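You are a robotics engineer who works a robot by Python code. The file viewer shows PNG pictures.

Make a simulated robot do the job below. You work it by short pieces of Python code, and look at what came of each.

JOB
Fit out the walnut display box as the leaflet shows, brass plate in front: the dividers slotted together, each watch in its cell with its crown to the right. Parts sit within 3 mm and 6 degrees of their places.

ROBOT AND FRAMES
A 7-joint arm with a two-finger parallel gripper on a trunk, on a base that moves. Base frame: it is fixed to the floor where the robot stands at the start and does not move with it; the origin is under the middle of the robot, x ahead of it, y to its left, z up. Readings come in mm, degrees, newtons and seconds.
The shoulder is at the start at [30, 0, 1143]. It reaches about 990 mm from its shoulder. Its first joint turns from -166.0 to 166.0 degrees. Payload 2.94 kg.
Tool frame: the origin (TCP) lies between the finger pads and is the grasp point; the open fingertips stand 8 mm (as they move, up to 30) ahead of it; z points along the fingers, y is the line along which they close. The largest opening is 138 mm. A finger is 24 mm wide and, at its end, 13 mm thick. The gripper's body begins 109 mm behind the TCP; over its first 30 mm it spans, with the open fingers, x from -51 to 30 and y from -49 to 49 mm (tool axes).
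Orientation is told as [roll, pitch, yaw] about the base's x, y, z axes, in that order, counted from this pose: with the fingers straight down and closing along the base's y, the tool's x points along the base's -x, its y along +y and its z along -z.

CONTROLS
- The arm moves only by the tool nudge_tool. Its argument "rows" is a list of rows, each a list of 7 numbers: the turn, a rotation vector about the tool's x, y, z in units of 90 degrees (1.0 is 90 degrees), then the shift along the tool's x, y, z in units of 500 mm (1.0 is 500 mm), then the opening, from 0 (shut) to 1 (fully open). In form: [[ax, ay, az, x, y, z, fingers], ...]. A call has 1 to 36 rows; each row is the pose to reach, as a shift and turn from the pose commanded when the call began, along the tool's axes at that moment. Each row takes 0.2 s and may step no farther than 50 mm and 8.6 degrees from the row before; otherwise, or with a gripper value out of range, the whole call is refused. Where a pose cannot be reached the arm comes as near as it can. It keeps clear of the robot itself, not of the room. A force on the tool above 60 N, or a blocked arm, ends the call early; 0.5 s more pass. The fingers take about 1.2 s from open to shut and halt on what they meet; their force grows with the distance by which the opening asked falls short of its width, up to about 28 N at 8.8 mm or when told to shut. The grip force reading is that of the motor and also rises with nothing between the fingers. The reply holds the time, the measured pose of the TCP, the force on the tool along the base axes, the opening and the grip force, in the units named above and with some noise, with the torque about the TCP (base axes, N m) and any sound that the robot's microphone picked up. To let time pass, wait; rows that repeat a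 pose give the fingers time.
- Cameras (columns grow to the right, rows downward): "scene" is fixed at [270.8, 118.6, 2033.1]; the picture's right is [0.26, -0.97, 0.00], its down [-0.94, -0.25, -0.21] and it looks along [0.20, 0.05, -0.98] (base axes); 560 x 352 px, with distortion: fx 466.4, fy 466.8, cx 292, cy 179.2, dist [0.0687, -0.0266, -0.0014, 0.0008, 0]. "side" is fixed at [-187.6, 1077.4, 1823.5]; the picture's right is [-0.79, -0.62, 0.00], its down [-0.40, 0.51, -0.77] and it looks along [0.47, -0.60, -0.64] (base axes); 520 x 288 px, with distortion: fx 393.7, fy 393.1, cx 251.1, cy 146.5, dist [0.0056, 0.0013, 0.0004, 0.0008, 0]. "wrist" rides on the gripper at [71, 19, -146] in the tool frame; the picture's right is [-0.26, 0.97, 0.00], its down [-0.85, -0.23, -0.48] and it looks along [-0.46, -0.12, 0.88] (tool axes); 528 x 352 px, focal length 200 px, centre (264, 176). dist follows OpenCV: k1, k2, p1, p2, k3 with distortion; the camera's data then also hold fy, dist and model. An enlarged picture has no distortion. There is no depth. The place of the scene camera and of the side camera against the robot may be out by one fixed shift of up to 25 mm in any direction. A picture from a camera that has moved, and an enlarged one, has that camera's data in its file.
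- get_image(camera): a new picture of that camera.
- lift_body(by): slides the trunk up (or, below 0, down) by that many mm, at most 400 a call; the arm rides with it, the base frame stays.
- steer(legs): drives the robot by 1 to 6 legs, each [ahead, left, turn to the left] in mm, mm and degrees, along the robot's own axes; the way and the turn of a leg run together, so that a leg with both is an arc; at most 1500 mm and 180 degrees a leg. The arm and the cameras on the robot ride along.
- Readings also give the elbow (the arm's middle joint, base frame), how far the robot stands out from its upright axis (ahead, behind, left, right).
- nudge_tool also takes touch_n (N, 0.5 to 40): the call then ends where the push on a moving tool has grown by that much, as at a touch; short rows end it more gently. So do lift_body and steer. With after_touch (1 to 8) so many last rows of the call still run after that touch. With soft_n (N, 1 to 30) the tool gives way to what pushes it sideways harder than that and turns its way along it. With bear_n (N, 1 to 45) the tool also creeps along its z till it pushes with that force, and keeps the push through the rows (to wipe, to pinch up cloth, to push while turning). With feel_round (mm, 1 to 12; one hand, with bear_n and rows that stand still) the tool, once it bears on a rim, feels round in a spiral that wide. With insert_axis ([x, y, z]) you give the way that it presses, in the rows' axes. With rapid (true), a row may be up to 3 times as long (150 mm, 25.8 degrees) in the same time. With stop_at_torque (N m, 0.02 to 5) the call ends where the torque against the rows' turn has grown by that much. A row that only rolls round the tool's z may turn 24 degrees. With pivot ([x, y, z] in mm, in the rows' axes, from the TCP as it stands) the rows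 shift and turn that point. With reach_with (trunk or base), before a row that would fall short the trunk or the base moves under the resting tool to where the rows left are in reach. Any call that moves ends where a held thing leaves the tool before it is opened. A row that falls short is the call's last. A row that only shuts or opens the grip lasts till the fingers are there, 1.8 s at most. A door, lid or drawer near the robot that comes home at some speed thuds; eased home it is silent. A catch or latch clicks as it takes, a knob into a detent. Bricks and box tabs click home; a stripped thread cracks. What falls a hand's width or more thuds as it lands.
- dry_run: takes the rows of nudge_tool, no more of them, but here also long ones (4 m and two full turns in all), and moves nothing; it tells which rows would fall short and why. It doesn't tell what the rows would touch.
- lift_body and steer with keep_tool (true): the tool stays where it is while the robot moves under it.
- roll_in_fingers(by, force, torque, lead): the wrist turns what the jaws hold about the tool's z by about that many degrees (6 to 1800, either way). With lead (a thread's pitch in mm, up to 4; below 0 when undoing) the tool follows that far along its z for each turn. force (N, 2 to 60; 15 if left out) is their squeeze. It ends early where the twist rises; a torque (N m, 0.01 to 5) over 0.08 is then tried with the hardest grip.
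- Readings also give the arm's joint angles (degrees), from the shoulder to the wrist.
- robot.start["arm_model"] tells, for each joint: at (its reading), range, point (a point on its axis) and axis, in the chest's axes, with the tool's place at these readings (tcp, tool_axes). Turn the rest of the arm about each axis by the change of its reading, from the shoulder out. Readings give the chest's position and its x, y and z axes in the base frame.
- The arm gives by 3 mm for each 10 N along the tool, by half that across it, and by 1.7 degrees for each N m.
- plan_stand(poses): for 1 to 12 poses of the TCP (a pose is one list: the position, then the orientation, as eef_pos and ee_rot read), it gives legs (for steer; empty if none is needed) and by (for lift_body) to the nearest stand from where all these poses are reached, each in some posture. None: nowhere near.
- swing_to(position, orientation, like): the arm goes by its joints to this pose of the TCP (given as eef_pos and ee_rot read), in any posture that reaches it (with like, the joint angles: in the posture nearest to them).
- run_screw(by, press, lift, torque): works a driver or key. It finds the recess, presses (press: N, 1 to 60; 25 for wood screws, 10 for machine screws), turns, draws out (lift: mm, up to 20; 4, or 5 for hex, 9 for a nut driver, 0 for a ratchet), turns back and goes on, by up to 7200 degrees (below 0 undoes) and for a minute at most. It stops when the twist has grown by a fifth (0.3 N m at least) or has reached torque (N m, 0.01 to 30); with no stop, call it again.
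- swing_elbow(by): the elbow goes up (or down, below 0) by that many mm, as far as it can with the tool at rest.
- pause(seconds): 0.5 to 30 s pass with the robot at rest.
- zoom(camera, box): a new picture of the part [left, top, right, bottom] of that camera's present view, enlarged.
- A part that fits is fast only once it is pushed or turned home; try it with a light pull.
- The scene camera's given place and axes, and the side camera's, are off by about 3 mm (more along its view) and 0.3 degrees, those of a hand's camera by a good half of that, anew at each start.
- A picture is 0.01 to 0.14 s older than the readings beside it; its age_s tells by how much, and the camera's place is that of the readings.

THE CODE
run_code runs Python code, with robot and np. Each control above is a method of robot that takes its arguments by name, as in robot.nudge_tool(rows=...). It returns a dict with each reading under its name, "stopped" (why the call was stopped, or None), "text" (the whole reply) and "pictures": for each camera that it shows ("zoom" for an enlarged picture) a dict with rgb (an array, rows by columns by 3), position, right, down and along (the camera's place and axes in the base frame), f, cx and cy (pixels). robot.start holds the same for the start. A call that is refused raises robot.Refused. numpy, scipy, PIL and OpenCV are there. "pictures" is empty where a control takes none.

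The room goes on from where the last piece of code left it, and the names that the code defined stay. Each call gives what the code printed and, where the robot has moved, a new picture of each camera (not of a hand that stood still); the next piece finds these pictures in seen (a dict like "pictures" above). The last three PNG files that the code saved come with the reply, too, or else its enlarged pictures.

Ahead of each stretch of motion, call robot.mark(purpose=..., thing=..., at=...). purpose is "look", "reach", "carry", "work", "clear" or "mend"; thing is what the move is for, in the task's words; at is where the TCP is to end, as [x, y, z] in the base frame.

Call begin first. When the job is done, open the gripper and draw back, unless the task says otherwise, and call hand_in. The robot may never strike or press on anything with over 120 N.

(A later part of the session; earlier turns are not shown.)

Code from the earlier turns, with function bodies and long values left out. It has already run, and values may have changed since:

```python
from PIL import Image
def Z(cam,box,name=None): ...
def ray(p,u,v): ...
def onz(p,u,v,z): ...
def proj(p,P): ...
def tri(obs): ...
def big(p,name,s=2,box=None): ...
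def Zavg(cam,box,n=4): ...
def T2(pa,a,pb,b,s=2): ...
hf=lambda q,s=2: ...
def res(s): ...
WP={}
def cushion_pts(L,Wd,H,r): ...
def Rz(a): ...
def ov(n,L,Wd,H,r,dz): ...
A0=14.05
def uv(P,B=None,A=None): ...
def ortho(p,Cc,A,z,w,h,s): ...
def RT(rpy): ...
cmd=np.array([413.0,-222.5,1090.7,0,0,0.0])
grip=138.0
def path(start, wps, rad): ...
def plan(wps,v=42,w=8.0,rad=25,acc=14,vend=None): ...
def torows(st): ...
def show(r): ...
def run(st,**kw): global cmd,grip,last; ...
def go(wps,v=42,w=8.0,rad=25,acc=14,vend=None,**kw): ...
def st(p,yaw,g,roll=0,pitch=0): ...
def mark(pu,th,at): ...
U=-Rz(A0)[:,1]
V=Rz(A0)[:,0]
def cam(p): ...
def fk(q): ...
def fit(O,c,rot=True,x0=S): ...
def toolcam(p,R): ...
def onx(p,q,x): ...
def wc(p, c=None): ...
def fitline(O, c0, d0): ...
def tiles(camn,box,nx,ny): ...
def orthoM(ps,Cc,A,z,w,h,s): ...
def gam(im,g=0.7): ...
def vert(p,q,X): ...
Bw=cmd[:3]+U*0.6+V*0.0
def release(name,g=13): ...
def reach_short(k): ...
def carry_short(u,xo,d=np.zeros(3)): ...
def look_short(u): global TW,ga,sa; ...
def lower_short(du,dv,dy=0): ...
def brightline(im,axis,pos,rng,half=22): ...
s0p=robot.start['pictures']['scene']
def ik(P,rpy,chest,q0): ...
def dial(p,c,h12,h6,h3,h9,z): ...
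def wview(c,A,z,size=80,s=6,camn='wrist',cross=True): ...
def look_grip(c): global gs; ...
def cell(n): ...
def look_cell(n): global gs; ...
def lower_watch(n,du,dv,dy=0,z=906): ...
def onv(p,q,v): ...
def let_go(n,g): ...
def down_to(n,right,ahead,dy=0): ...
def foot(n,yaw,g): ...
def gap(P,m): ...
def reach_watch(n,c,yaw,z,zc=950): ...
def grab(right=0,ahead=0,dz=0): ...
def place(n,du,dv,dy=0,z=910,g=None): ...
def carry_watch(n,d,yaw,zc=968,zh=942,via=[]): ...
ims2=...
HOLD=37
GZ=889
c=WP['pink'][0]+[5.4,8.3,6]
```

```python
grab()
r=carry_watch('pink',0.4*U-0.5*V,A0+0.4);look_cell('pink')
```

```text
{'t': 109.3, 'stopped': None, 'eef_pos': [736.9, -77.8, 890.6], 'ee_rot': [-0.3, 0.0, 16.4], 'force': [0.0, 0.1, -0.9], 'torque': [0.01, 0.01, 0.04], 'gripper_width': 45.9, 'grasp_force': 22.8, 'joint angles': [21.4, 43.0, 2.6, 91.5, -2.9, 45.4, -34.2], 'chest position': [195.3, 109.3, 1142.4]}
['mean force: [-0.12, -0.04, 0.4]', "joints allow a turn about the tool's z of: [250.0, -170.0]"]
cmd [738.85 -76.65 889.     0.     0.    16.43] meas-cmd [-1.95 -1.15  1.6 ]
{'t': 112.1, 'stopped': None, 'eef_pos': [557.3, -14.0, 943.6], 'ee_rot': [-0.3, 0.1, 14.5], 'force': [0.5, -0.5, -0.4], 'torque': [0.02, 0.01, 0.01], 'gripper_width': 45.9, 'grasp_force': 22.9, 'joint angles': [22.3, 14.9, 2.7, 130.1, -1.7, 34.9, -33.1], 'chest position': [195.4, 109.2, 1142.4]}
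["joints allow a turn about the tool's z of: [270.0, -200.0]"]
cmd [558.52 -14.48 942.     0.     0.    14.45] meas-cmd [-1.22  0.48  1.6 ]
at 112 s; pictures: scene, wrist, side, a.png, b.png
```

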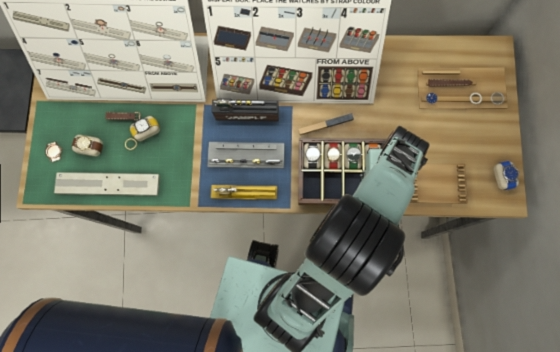

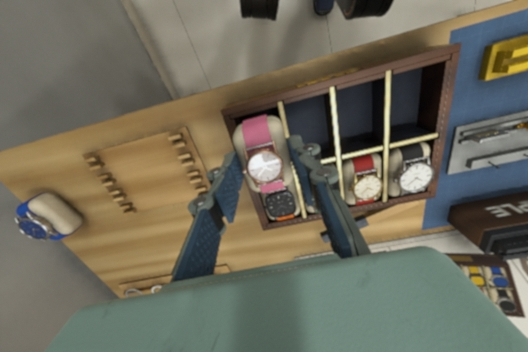

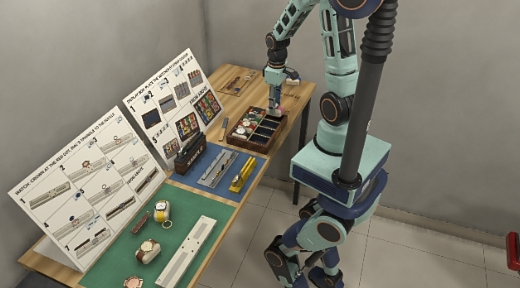

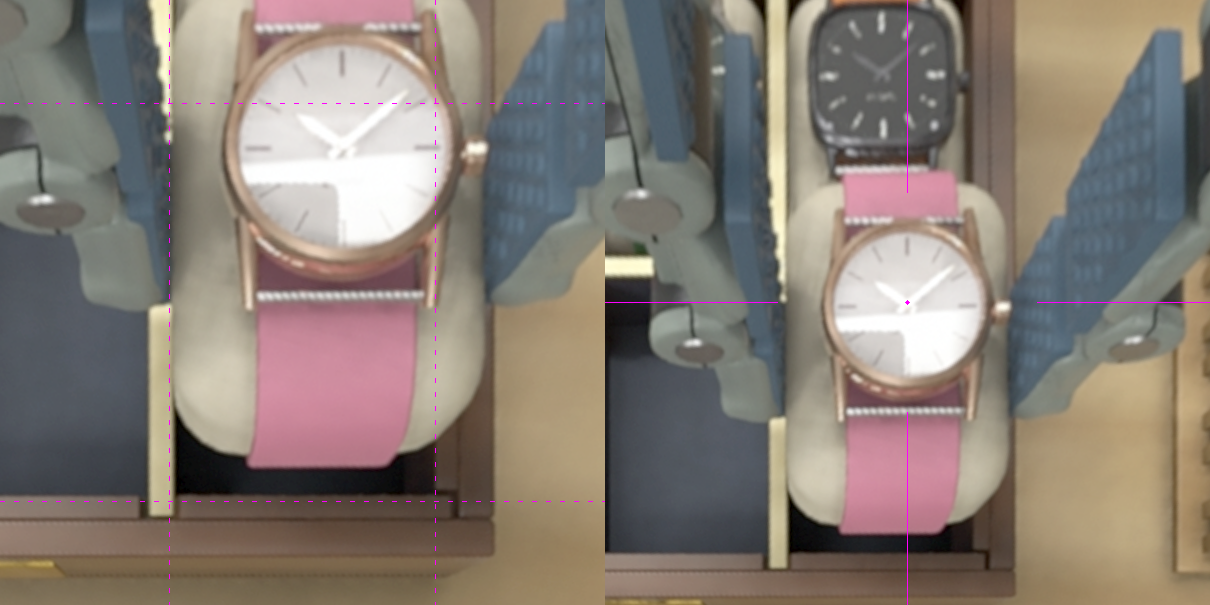

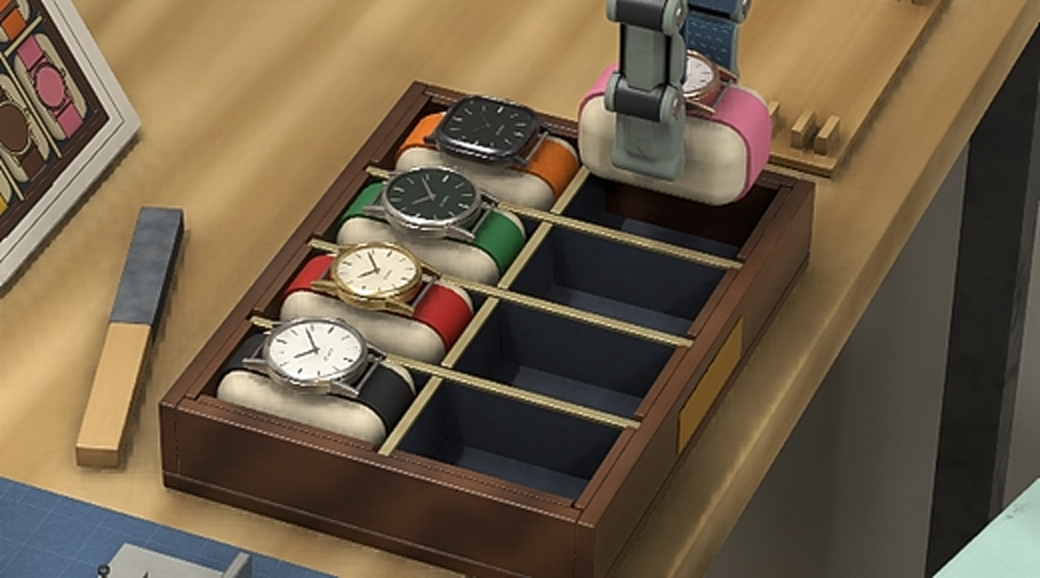

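```python
place('pink',0,1.1,z=910)
Image.fromarray(wview(WP['blue'][0]+[5.5,9.5,0],WP['blue'][1],881,60)).save('c.png')
```

```text
{'t': 114.0, 'stopped': None, 'eef_pos': [558.4, -13.3, 910.1], 'ee_rot': [-0.3, 0.1, 14.5], 'force': [-0.4, 0.7, -1.5], 'torque': [0.02, -0.02, -0.04], 'gripper_width': 45.9, 'grasp_force': 22.6, 'joint angles': [22.0, 19.7, 2.4, 131.0, -2.2, 29.2, -32.6], 'chest position': [195.4, 109.2, 1142.4]}
["joints allow a turn about the tool's z of: [270.0, -200.0]"]
cmd [559.58 -14.21 910.     0.     0.    14.45] meas-cmd [-1.18  0.91  0.1 ]
{'t': 114.6, 'stopped': None, 'eef_pos': [558.4, -13.3, 910.3], 'ee_rot': [-0.3, 0.1, 14.5], 'force': [-0.2, 0.8, -0.3], 'torque': [0.0, -0.01, 0.02], 'gripper_width': 56.0, 'grasp_force': 0.0, 'joint angles': [22.0, 19.6, 2.4, 131.0, -2.2, 29.2, -32.6], 'chest position': [195.3, 109.3, 1142.4]}
['mean force: [-0.18, 0.03, -0.36]', "joints allow a turn about the tool's z of: [270.0, -200.0]"]
cmd [559.58 -14.21 910.     0.     0.    14.45] meas-cmd [-1.18  0.91  0.3 ]
at 115 s; pictures: scene, wrist, side, b.png, a.png, c.png
```

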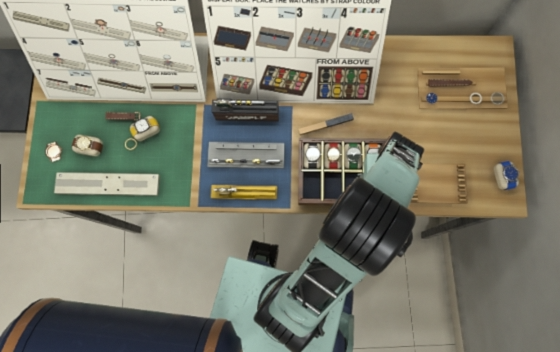

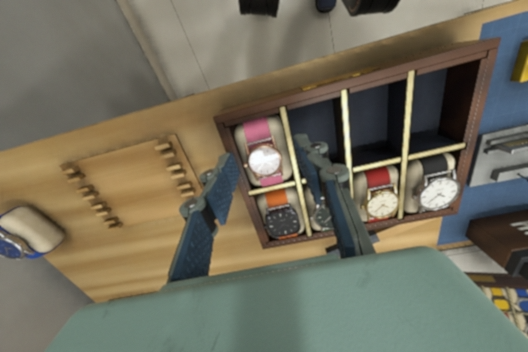

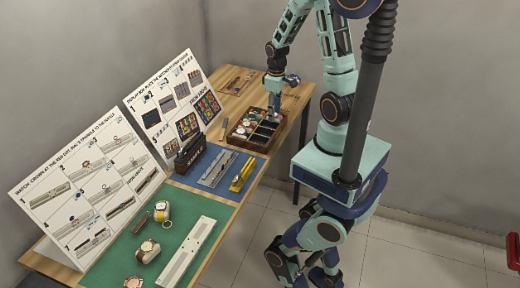

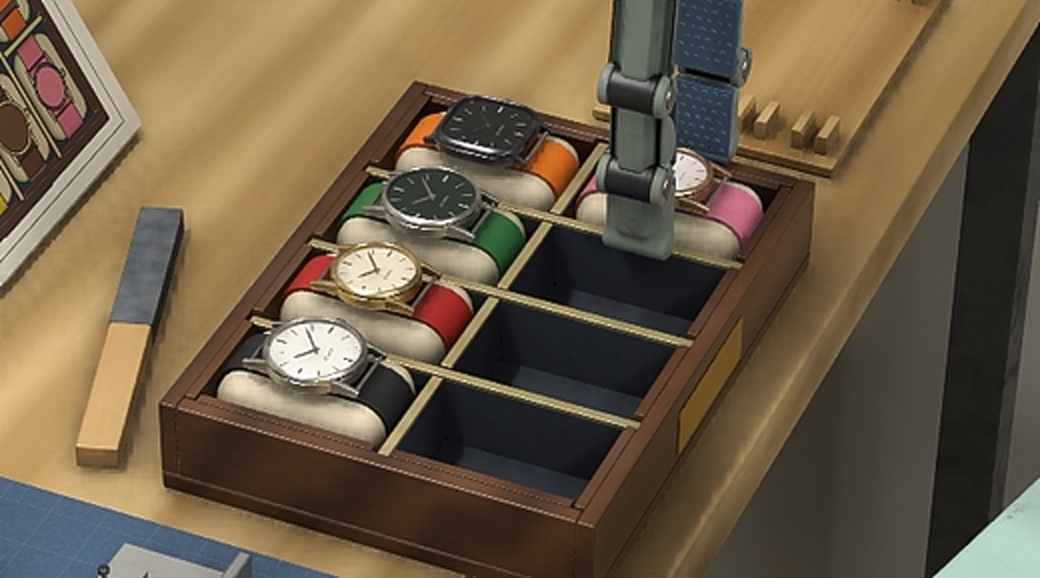

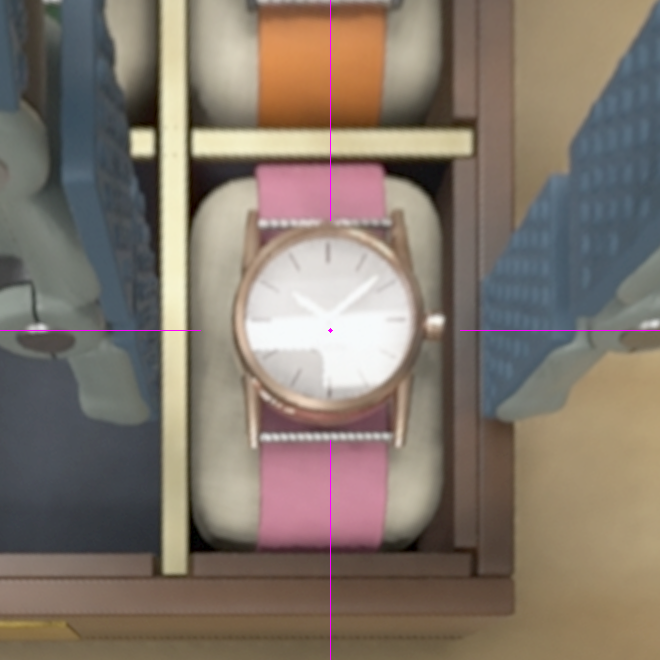

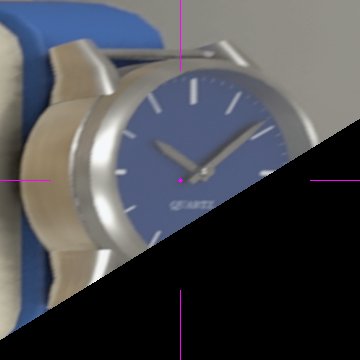

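```python
c=WP['blue'][0]+[6.5,9.3,6]
r=reach_watch('blue',c,WP['blue'][1],GZ);look_grip(c)
```

```text
{'t': 118.1, 'stopped': None, 'eef_pos': [674.6, -331.0, 892.1], 'ee_rot': [0.1, 0.1, 25.6], 'force': [0.1, 0.4, -0.4], 'torque': [-0.02, -0.02, -0.02], 'gripper_width': 56.0, 'grasp_force': 0.2, 'joint angles': [45.0, 55.2, 1.6, 66.8, -1.5, 58.0, -69.1], 'chest position': [195.4, 109.2, 1142.4]}
["joints allow a turn about the tool's z of: [270.0, -120.0]"]
cmd [ 676.26 -331.05  889.      0.      0.     25.62] meas-cmd [-1.66  0.05  3.1 ]
at 118 s; pictures: scene, wrist, side, a.png, b.png
```

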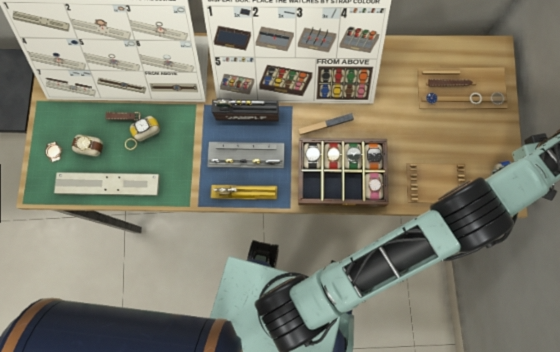

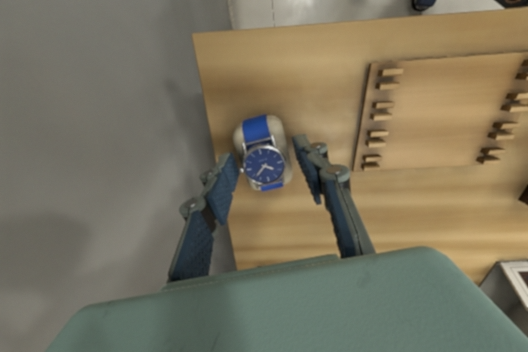

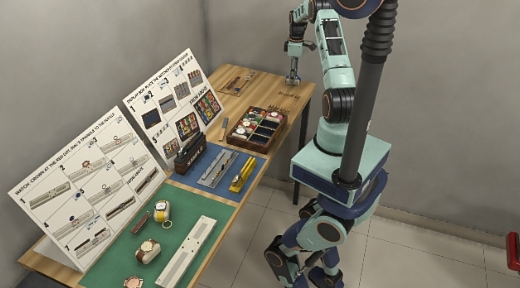

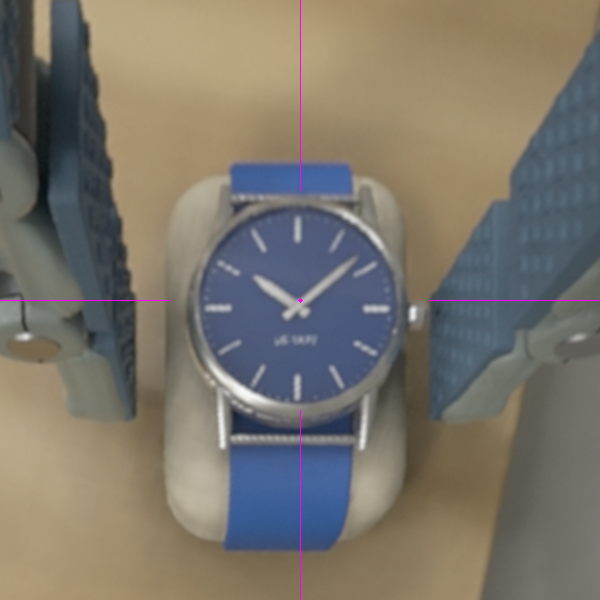

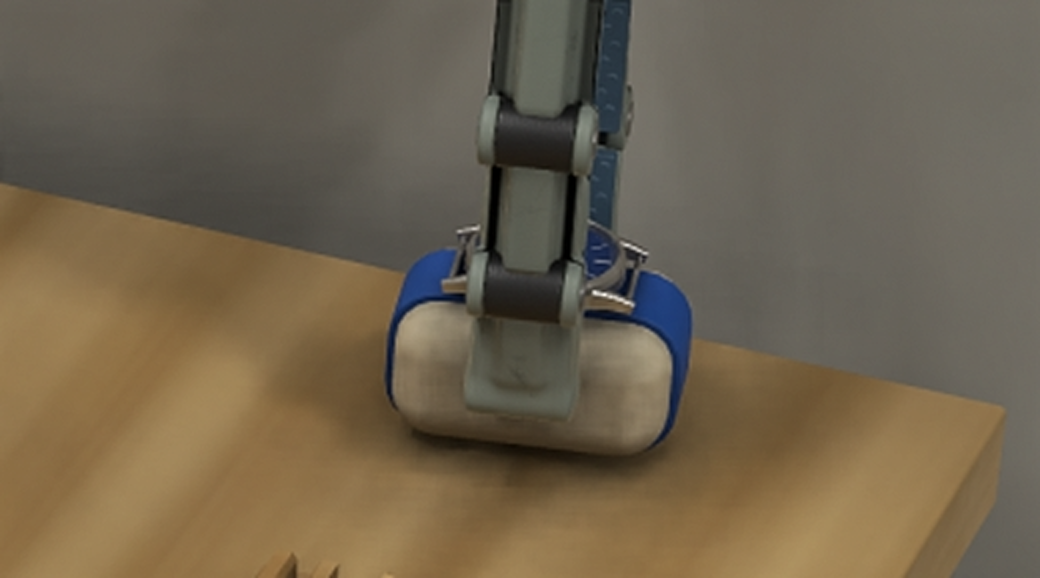

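```python
grab(0,0,-1.5)
r=carry_watch('blue',1.5*U-0.3*V,A0+0.4);look_cell('blue')
```

```text
{'t': 119.0, 'stopped': None, 'eef_pos': [675.1, -331.6, 889.4], 'ee_rot': [0.0, 0.1, 25.6], 'force': [0.5, -0.3, 0.1], 'torque': [0.0, 0.0, 0.0], 'gripper_width': 46.0, 'grasp_force': 21.9, 'joint angles': [45.0, 55.3, 1.6, 66.9, -1.5, 57.8, -69.1], 'chest position': [195.3, 109.3, 1142.4]}
["joints allow a turn about the tool's z of: [270.0, -120.0]"]
cmd [ 676.26 -331.05  887.5     0.      0.     25.62] meas-cmd [-1.16 -0.55  1.9 ]
{'t': 123.2, 'stopped': None, 'eef_pos': [519.9, 137.7, 940.9], 'ee_rot': [0.0, -0.1, 14.5], 'force': [1.3, 0.3, -0.8], 'torque': [0.0, -0.01, -0.01], 'gripper_width': 46.0, 'grasp_force': 22.2, 'joint angles': [6.3, 8.3, 12.5, 140.6, -3.5, 31.2, -5.7], 'chest position': [195.4, 109.3, 1142.4]}
["joints allow a turn about the tool's z of: [190.0, -230.0]"]
cmd [520.82 137.   942.     0.     0.    14.45] meas-cmd [-0.92  0.7  -1.1 ]
at 123 s; pictures: scene, wrist, side, a.png, b.png
```

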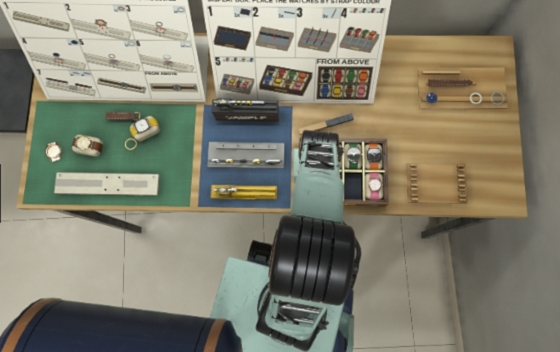

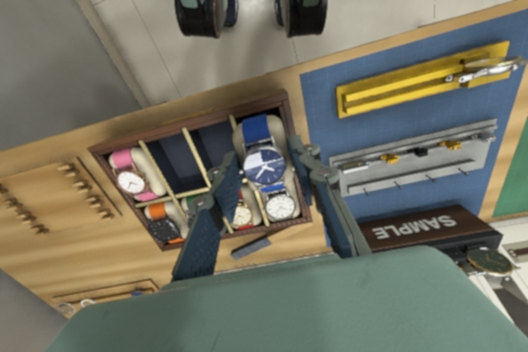

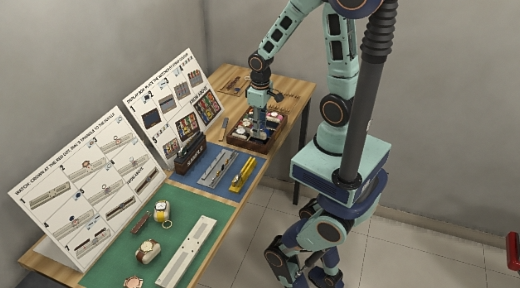

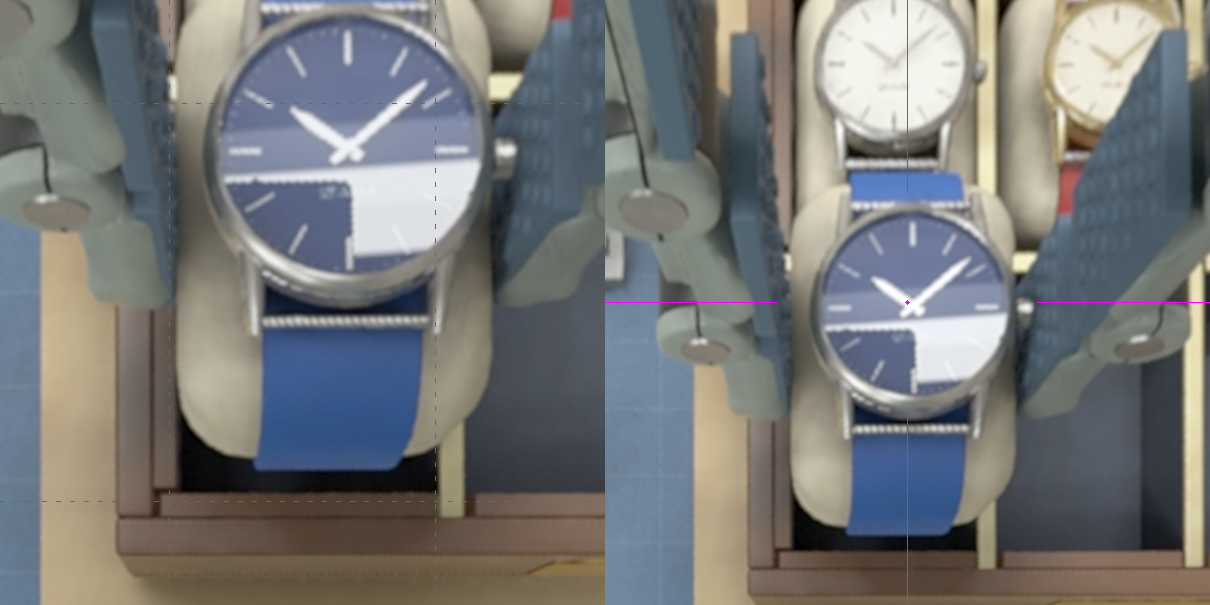

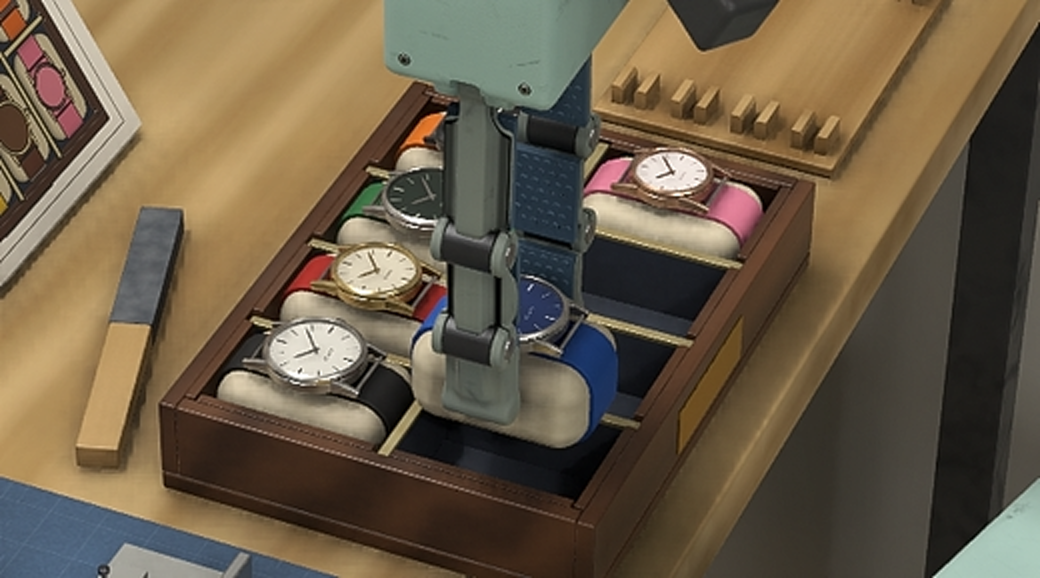

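```python
place('blue',-0.1,1.2,z=910.5)
ims2=[wview(WP[n][0]-[3,1,0],WP[n][1],WP[n][0][2],60,camn='scene') for n in['yellow','brown']]
Image.fromarray(np.hstack(ims2)).save('c.png')
print([uv(WP[n][0]) for n in['yellow','brown']],uv(onz(s0p,100,101,832)))
```

```text
{'t': 125.2, 'stopped': None, 'eef_pos': [520.7, 137.6, 910.4], 'ee_rot': [0.1, -0.1, 14.5], 'force': [0.1, -1.3, -0.9], 'torque': [0.01, -0.01, -0.02], 'gripper_width': 46.0, 'grasp_force': 22.2, 'joint angles': [4.8, 13.9, 11.3, 141.3, -6.4, 25.1, -2.8], 'chest position': [195.3, 109.3, 1142.4]}
["joints allow a turn about the tool's z of: [240.0, -230.0]"]
cmd [521.96 137.39 910.5    0.     0.    14.45] meas-cmd [-1.26  0.21 -0.1 ]
{'t': 125.8, 'stopped': None, 'eef_pos': [520.7, 137.5, 910.5], 'ee_rot': [0.0, -0.1, 14.5], 'force': [-0.6, 0.2, -0.2], 'torque': [-0.01, 0.02, 0.0], 'gripper_width': 55.9, 'grasp_force': 0.0, 'joint angles': [4.8, 13.8, 11.3, 141.3, -6.4, 25.1, -2.8], 'chest position': [195.3, 109.3, 1142.4]}
['mean force: [0.23, 0.04, -0.24]', "joints allow a turn about the tool's z of: [240.0, -230.0]"]
cmd [521.96 137.39 910.5    0.     0.    14.45] meas-cmd [-1.26  0.11  0.  ]
[array([-522.53,  111.39,  875.03]), array([-667.4 ,   62.04,  874.1 ])] [-652.45  187.87  832.  ]
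at 126 s; pictures: scene, wrist, side, b.png, a.png, c.png
```

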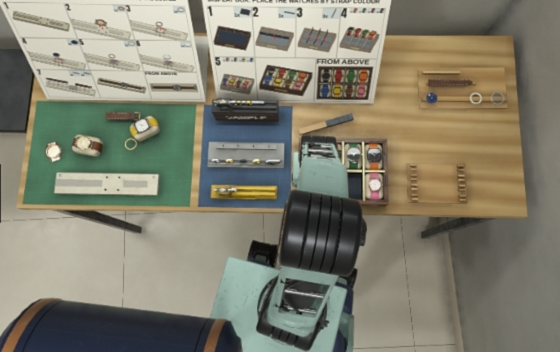

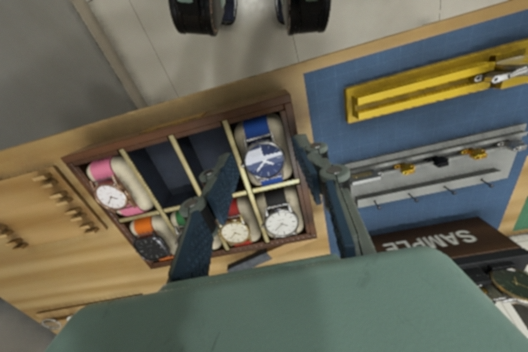

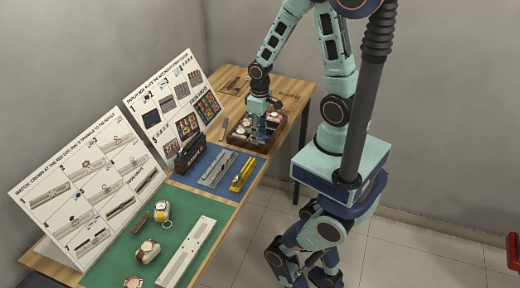

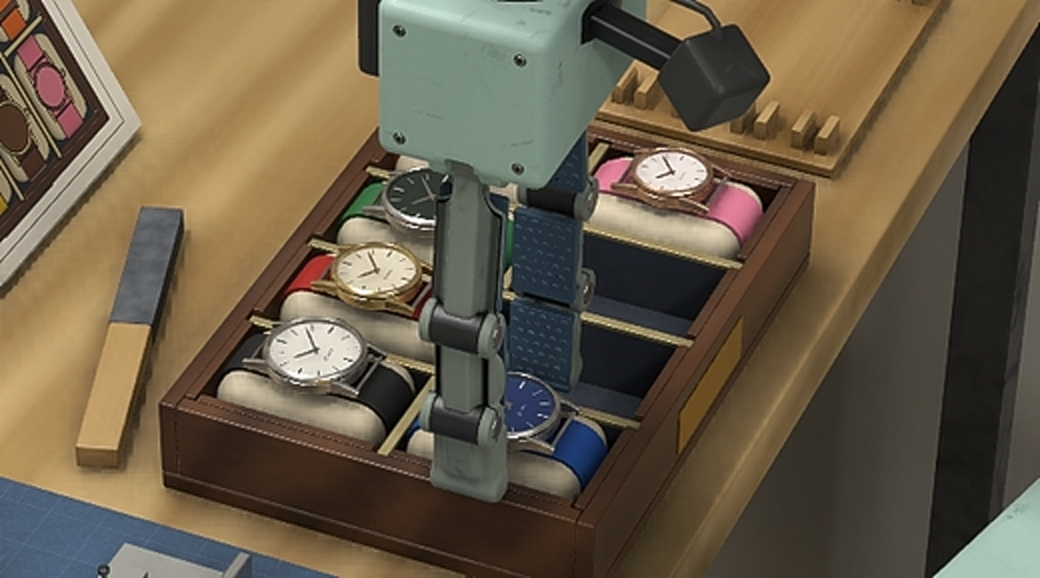

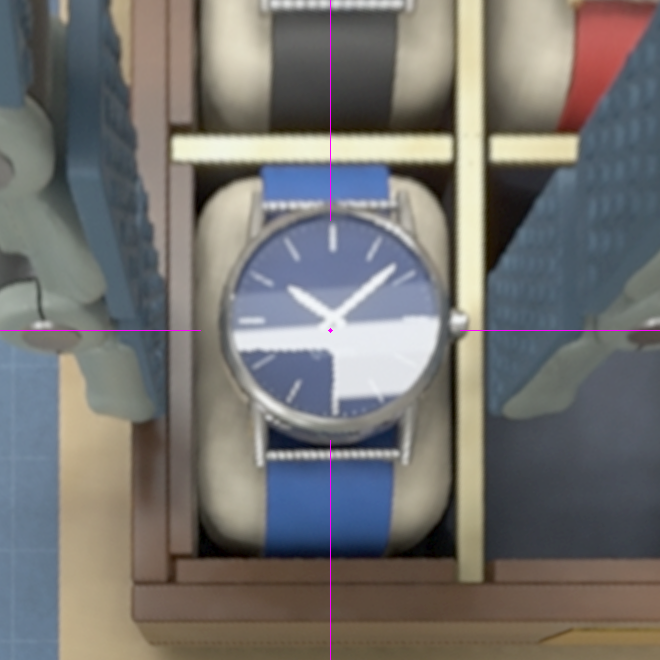

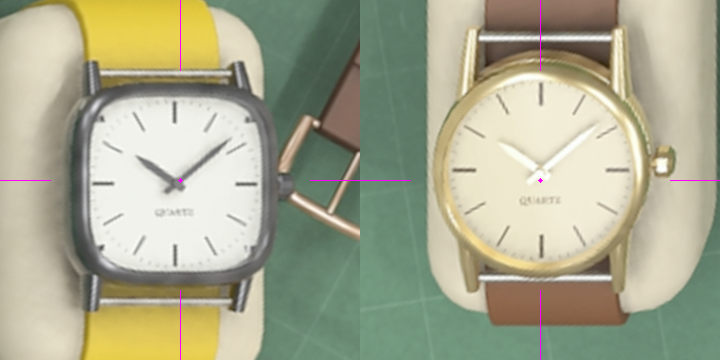

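```python
OPEN=80;HOLD=61;GZ=889.5
c=WP['brown'][0]+[6.3,1.0,6]
r=reach_watch('brown',c,WP['brown'][1]+90,GZ,zc=955);look_grip(c)
```

```text
{'t': 130.7, 'stopped': None, 'eef_pos': [474.6, 726.1, 887.3], 'ee_rot': [-0.3, -0.1, 4.9], 'force': [0.5, 0.4, -0.6], 'torque': [0.0, -0.01, -0.04], 'gripper_width': 79.3, 'grasp_force': 0.0, 'joint angles': [-60.6, 63.6, 18.0, 52.7, -17.8, 66.0, 71.1], 'chest position': [195.3, 109.2, 1142.6]}
["joints allow a turn about the tool's z of: [110.0, -260.0]"]
cmd [473.34 727.25 889.5    0.     0.     4.86] meas-cmd [ 1.26 -1.15 -2.2 ]
at 131 s; pictures: scene, wrist, side, a.png, b.png
```

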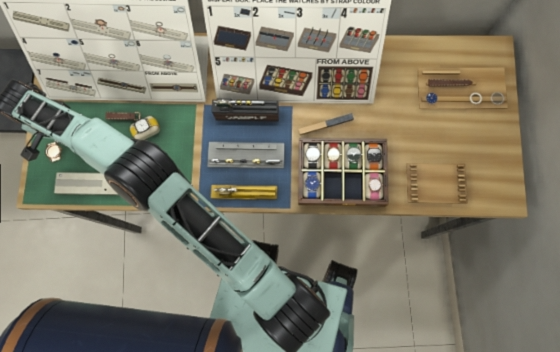

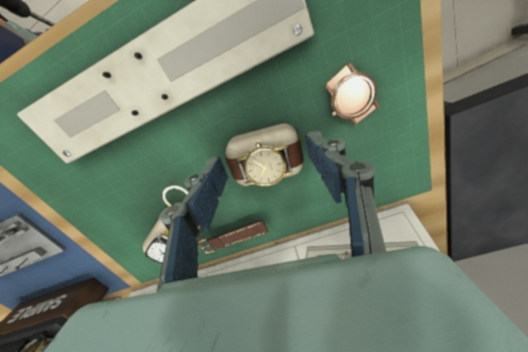

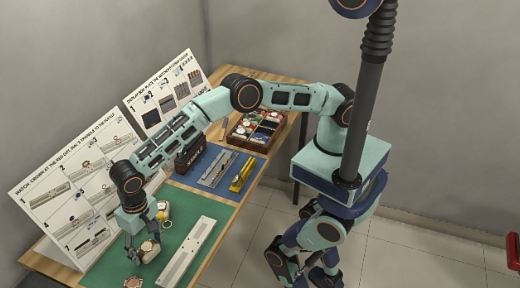

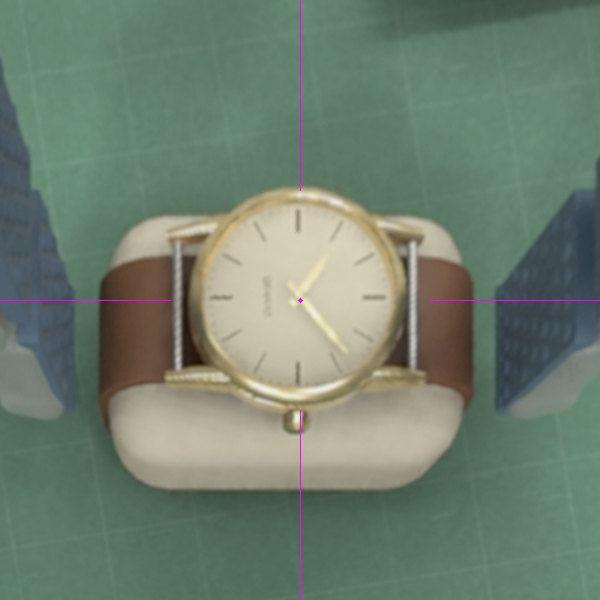

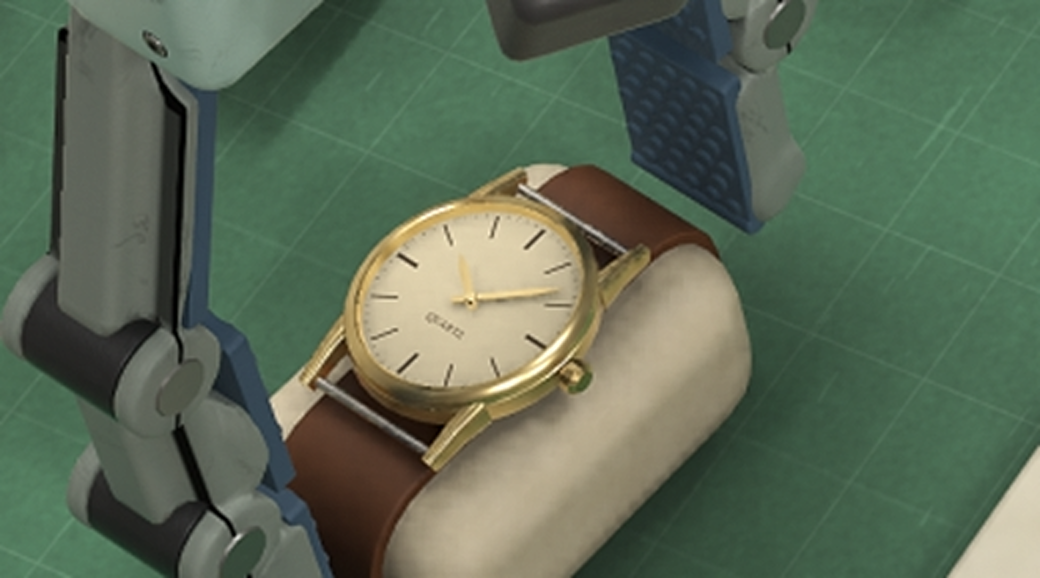

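```python
grab()
r=carry_watch('brown',1.0*U+0.5*V,A0+0.4+90,zc=970);look_cell('brown')
```

```text
{'t': 131.2, 'stopped': None, 'eef_pos': [474.3, 725.2, 888.4], 'ee_rot': [-0.3, -0.1, 4.9], 'force': [0.3, 0.4, 0.9], 'torque': [-0.02, -0.01, 0.01], 'gripper_width': 69.8, 'grasp_force': 21.5, 'joint angles': [-60.5, 63.5, 18.0, 53.1, -17.8, 65.8, 71.1], 'chest position': [195.3, 109.3, 1142.6]}
['mean force: [-0.13, -0.15, 0.03]', "joints allow a turn about the tool's z of: [110.0, -260.0]"]
cmd [473.34 727.25 889.5    0.     0.     4.86] meas-cmd [ 0.96 -2.05 -1.1 ]
{'t': 136.3, 'stopped': None, 'eef_pos': [545.6, 35.1, 942.1], 'ee_rot': [0.0, 0.2, 104.4], 'force': [-0.2, -0.3, 0.1], 'torque': [0.01, 0.0, -0.05], 'gripper_width': 69.8, 'grasp_force': 27.6, 'joint angles': [37.3, 13.3, 26.6, 134.7, -11.0, 33.8, -106.8], 'chest position': [195.5, 109.2, 1142.6]}
["joints allow a turn about the tool's z of: [350.0, -120.0]"]
cmd [546.92  35.97 942.     0.     0.   104.45] meas-cmd [-1.32 -0.87  0.1 ]
at 136 s; pictures: scene, wrist, side, a.png, b.png
```

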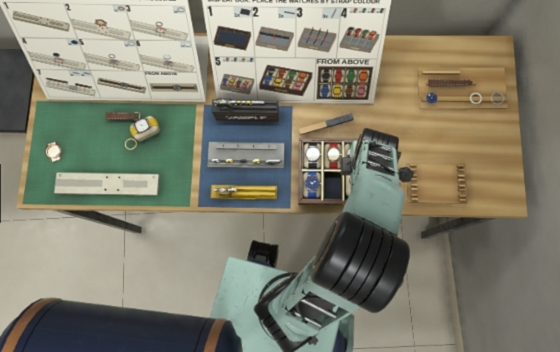

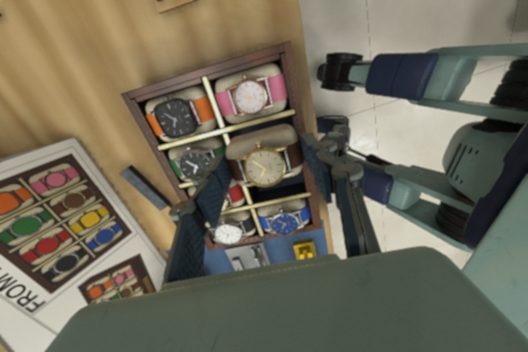

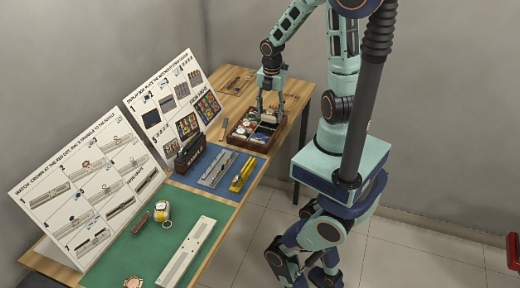

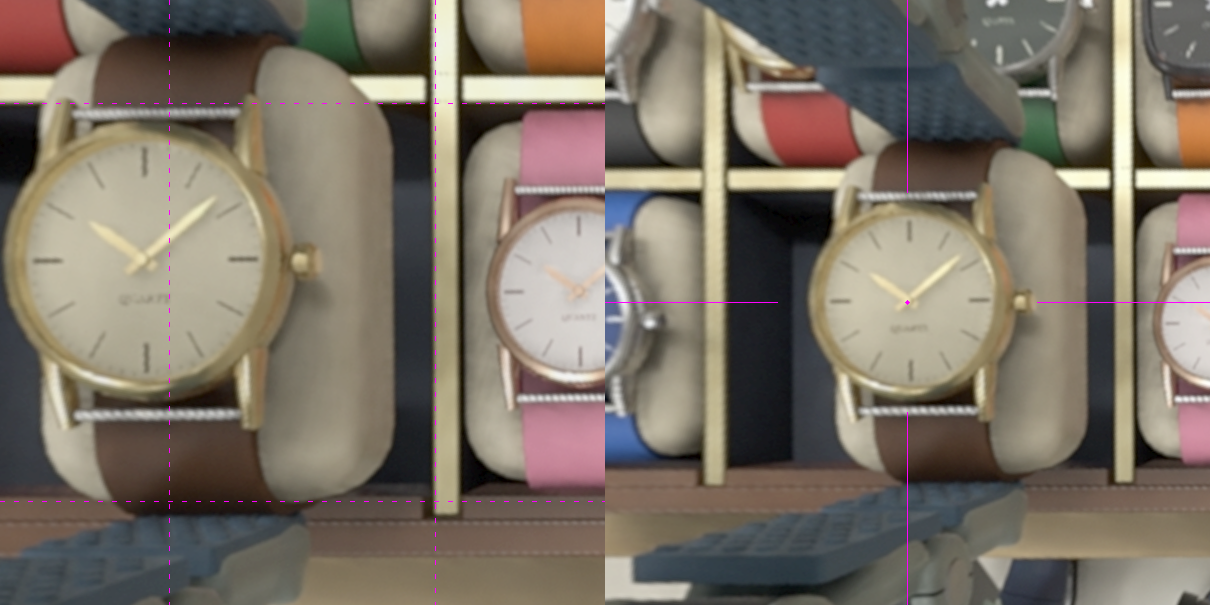

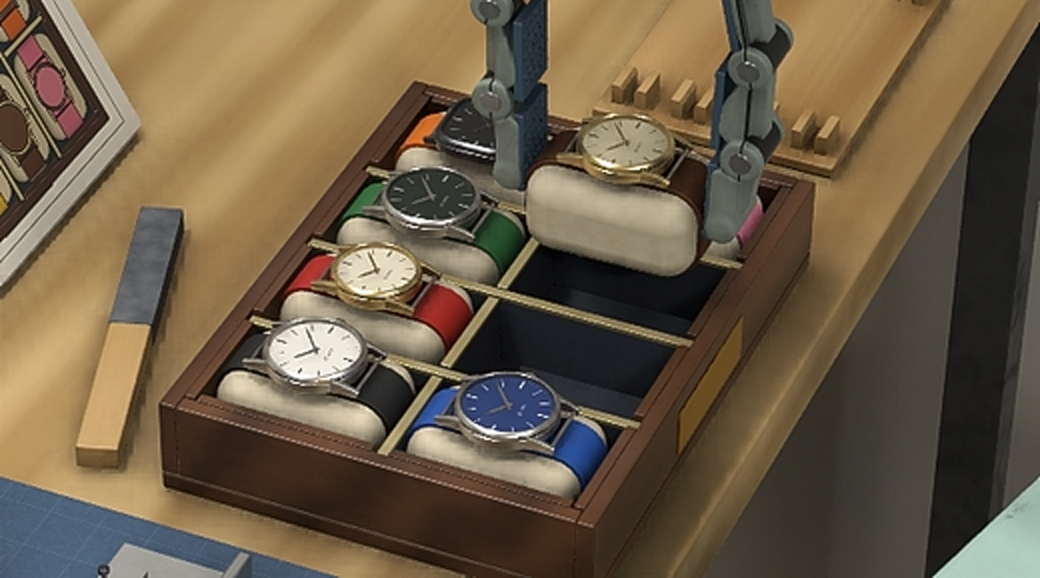

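```python
place('brown',-0.2,0,z=916.5,g=75)
```

```text
{'t': 138.2, 'stopped': None, 'eef_pos': [546.2, 35.6, 915.4], 'ee_rot': [-0.1, 0.1, 104.4], 'force': [0.3, -0.2, -1.7], 'torque': [-0.02, 0.01, -0.01], 'gripper_width': 69.8, 'grasp_force': 27.1, 'joint angles': [34.8, 17.5, 24.3, 135.5, -15.0, 29.2, -102.9], 'chest position': [195.3, 109.3, 1142.6]}
["joints allow a turn about the tool's z of: [350.0, -120.0]"]
cmd [546.88  36.16 916.5    0.     0.   104.45] meas-cmd [-0.68 -0.56 -1.1 ]
{'t': 138.8, 'stopped': None, 'eef_pos': [546.4, 35.5, 915.5], 'ee_rot': [-0.1, 0.1, 104.4], 'force': [0.8, -0.1, -0.1], 'torque': [-0.01, 0.0, 0.01], 'gripper_width': 74.7, 'grasp_force': 0.2, 'joint angles': [34.8, 17.5, 24.3, 135.5, -15.0, 29.3, -102.9], 'chest position': [195.3, 109.3, 1142.6]}
['mean force: [0.18, 0.17, -0.11]', "joints allow a turn about the tool's z of: [350.0, -120.0]"]
cmd [546.88  36.16 916.5    0.     0.   104.45] meas-cmd [-0.48 -0.66 -1.  ]
at 139 s; pictures: scene, wrist, side, b.png, a.png
```

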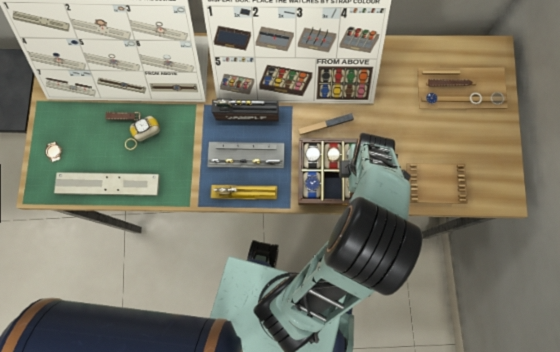

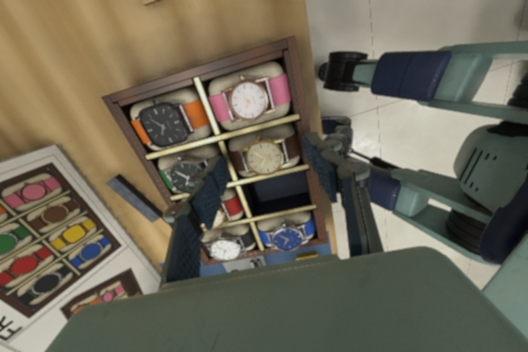

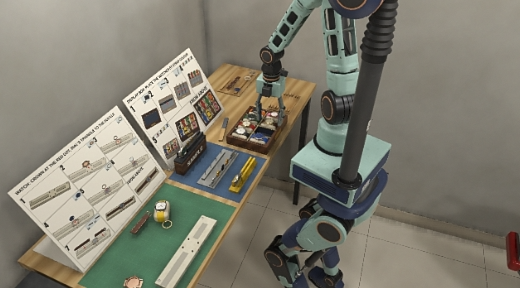

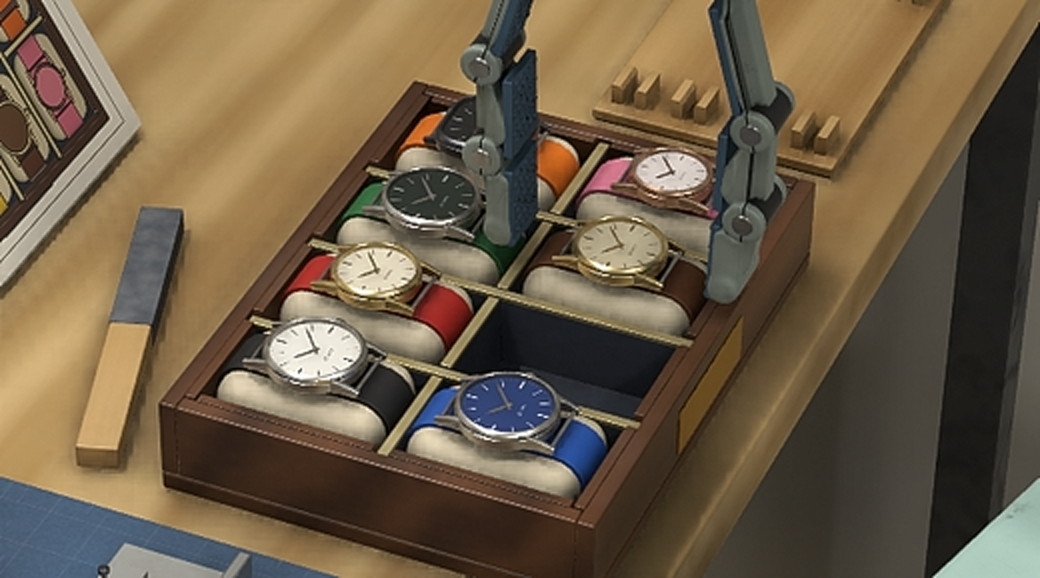

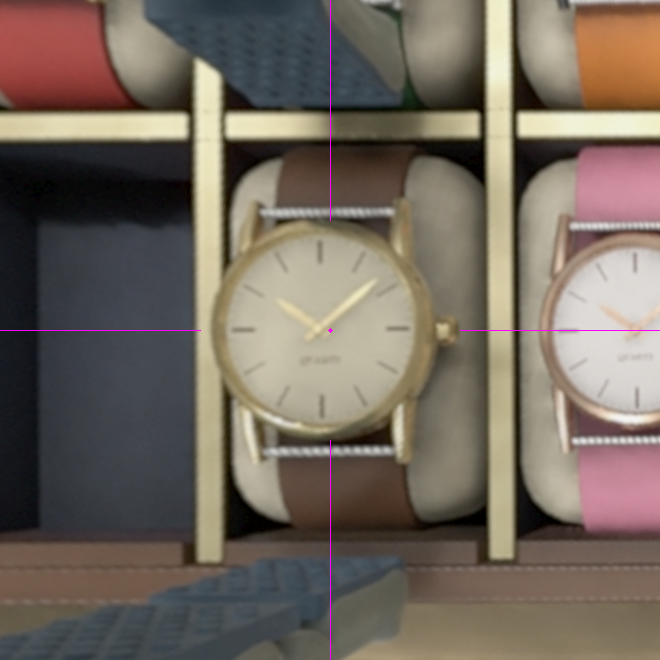

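```python
c=WP['yellow'][0]+[6,2,6];yw=WP['yellow'][1]-90;p0=cmd.copy();zc=955
vp=Bw-380*U+45*V
mark('reach','yellow watch',[c[0],c[1],GZ])
r=go([st([*p0[:2],p0[2]+14],p0[5],grip),st([*p0[:2],zc],p0[5],grip),st([*vp[:2],zc],58,OPEN),st([*c[:2],zc],yw,OPEN),st([*c[:2],GZ],yw,OPEN)],rad=[0,22,70,25],acc=10,vend=4.5);look_grip(c)
```

```text
{'t': 143.5, 'stopped': None, 'eef_pos': [557.4, 598.7, 887.5], 'ee_rot': [0.0, -0.1, 43.0], 'force': [-0.1, 0.1, -0.6], 'torque': [-0.02, 0.02, -0.01], 'gripper_width': 78.0, 'grasp_force': 0.0, 'joint angles': [-42.9, 51.4, 21.5, 78.9, -21.0, 53.6, 26.3], 'chest position': [195.5, 109.3, 1141.9]}
["joints allow a turn about the tool's z of: [190.0, -220.0]"]
cmd [556.09 599.69 889.5    0.     0.    42.99] meas-cmd [ 1.31 -0.99 -2.  ]
at 144 s; pictures: scene, wrist, side, a.png, b.png
```

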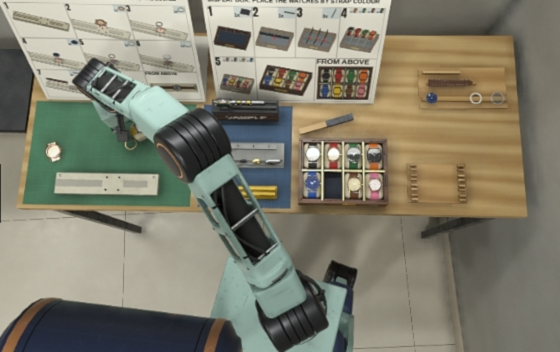

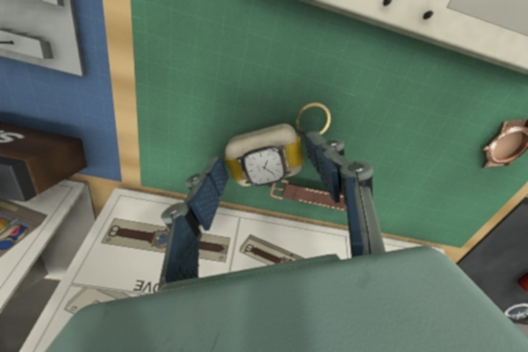

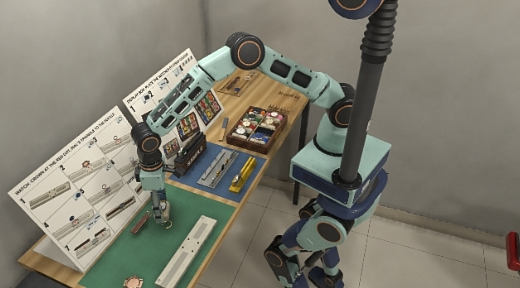

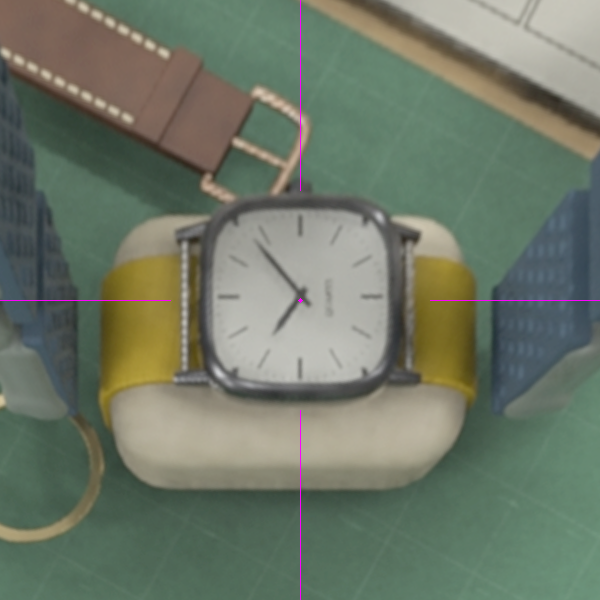

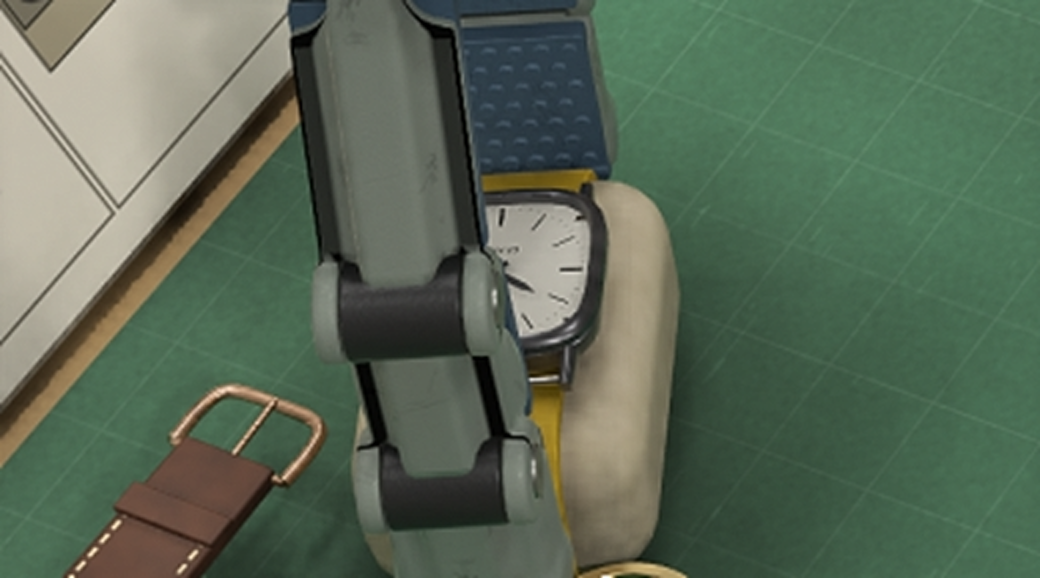

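```python
grab()
r=carry_watch('yellow',0.4*U+0.7*V,A0+0.4-90,zc=970,via=[st([*vp[:2],970],9,HOLD)]);look_cell('yellow')
```

```text
{'t': 144.3, 'stopped': None, 'eef_pos': [557.3, 598.6, 887.8], 'ee_rot': [0.0, -0.1, 43.0], 'force': [0.1, -0.3, -0.4], 'torque': [-0.01, 0.02, 0.0], 'gripper_width': 70.3, 'grasp_force': 23.1, 'joint angles': [-42.9, 51.3, 21.5, 79.0, -20.9, 53.5, 26.3], 'chest position': [195.3, 109.2, 1141.9]}
['mean force: [0.22, -0.33, 0.15]', "joints allow a turn about the tool's z of: [190.0, -220.0]"]
cmd [556.09 599.69 889.5    0.     0.    42.99] meas-cmd [ 1.21 -1.09 -1.7 ]
{'t': 149.1, 'stopped': None, 'eef_pos': [532.3, 85.9, 942.1], 'ee_rot': [0.1, -0.4, -75.7], 'force': [-0.2, 0.3, -0.6], 'torque': [0.03, 0.01, 0.03], 'gripper_width': 70.3, 'grasp_force': 22.3, 'joint angles': [-7.1, 9.3, -11.3, 138.4, 2.7, 32.3, 69.1], 'chest position': [195.4, 109.3, 1141.9]}
["joints allow a turn about the tool's z of: [110.0, -310.0]"]
cmd [534.23  87.53 942.     0.     0.   -75.55] meas-cmd [-1.93 -1.63  0.1 ]
at 149 s; pictures: scene, wrist, side, a.png, b.png
```

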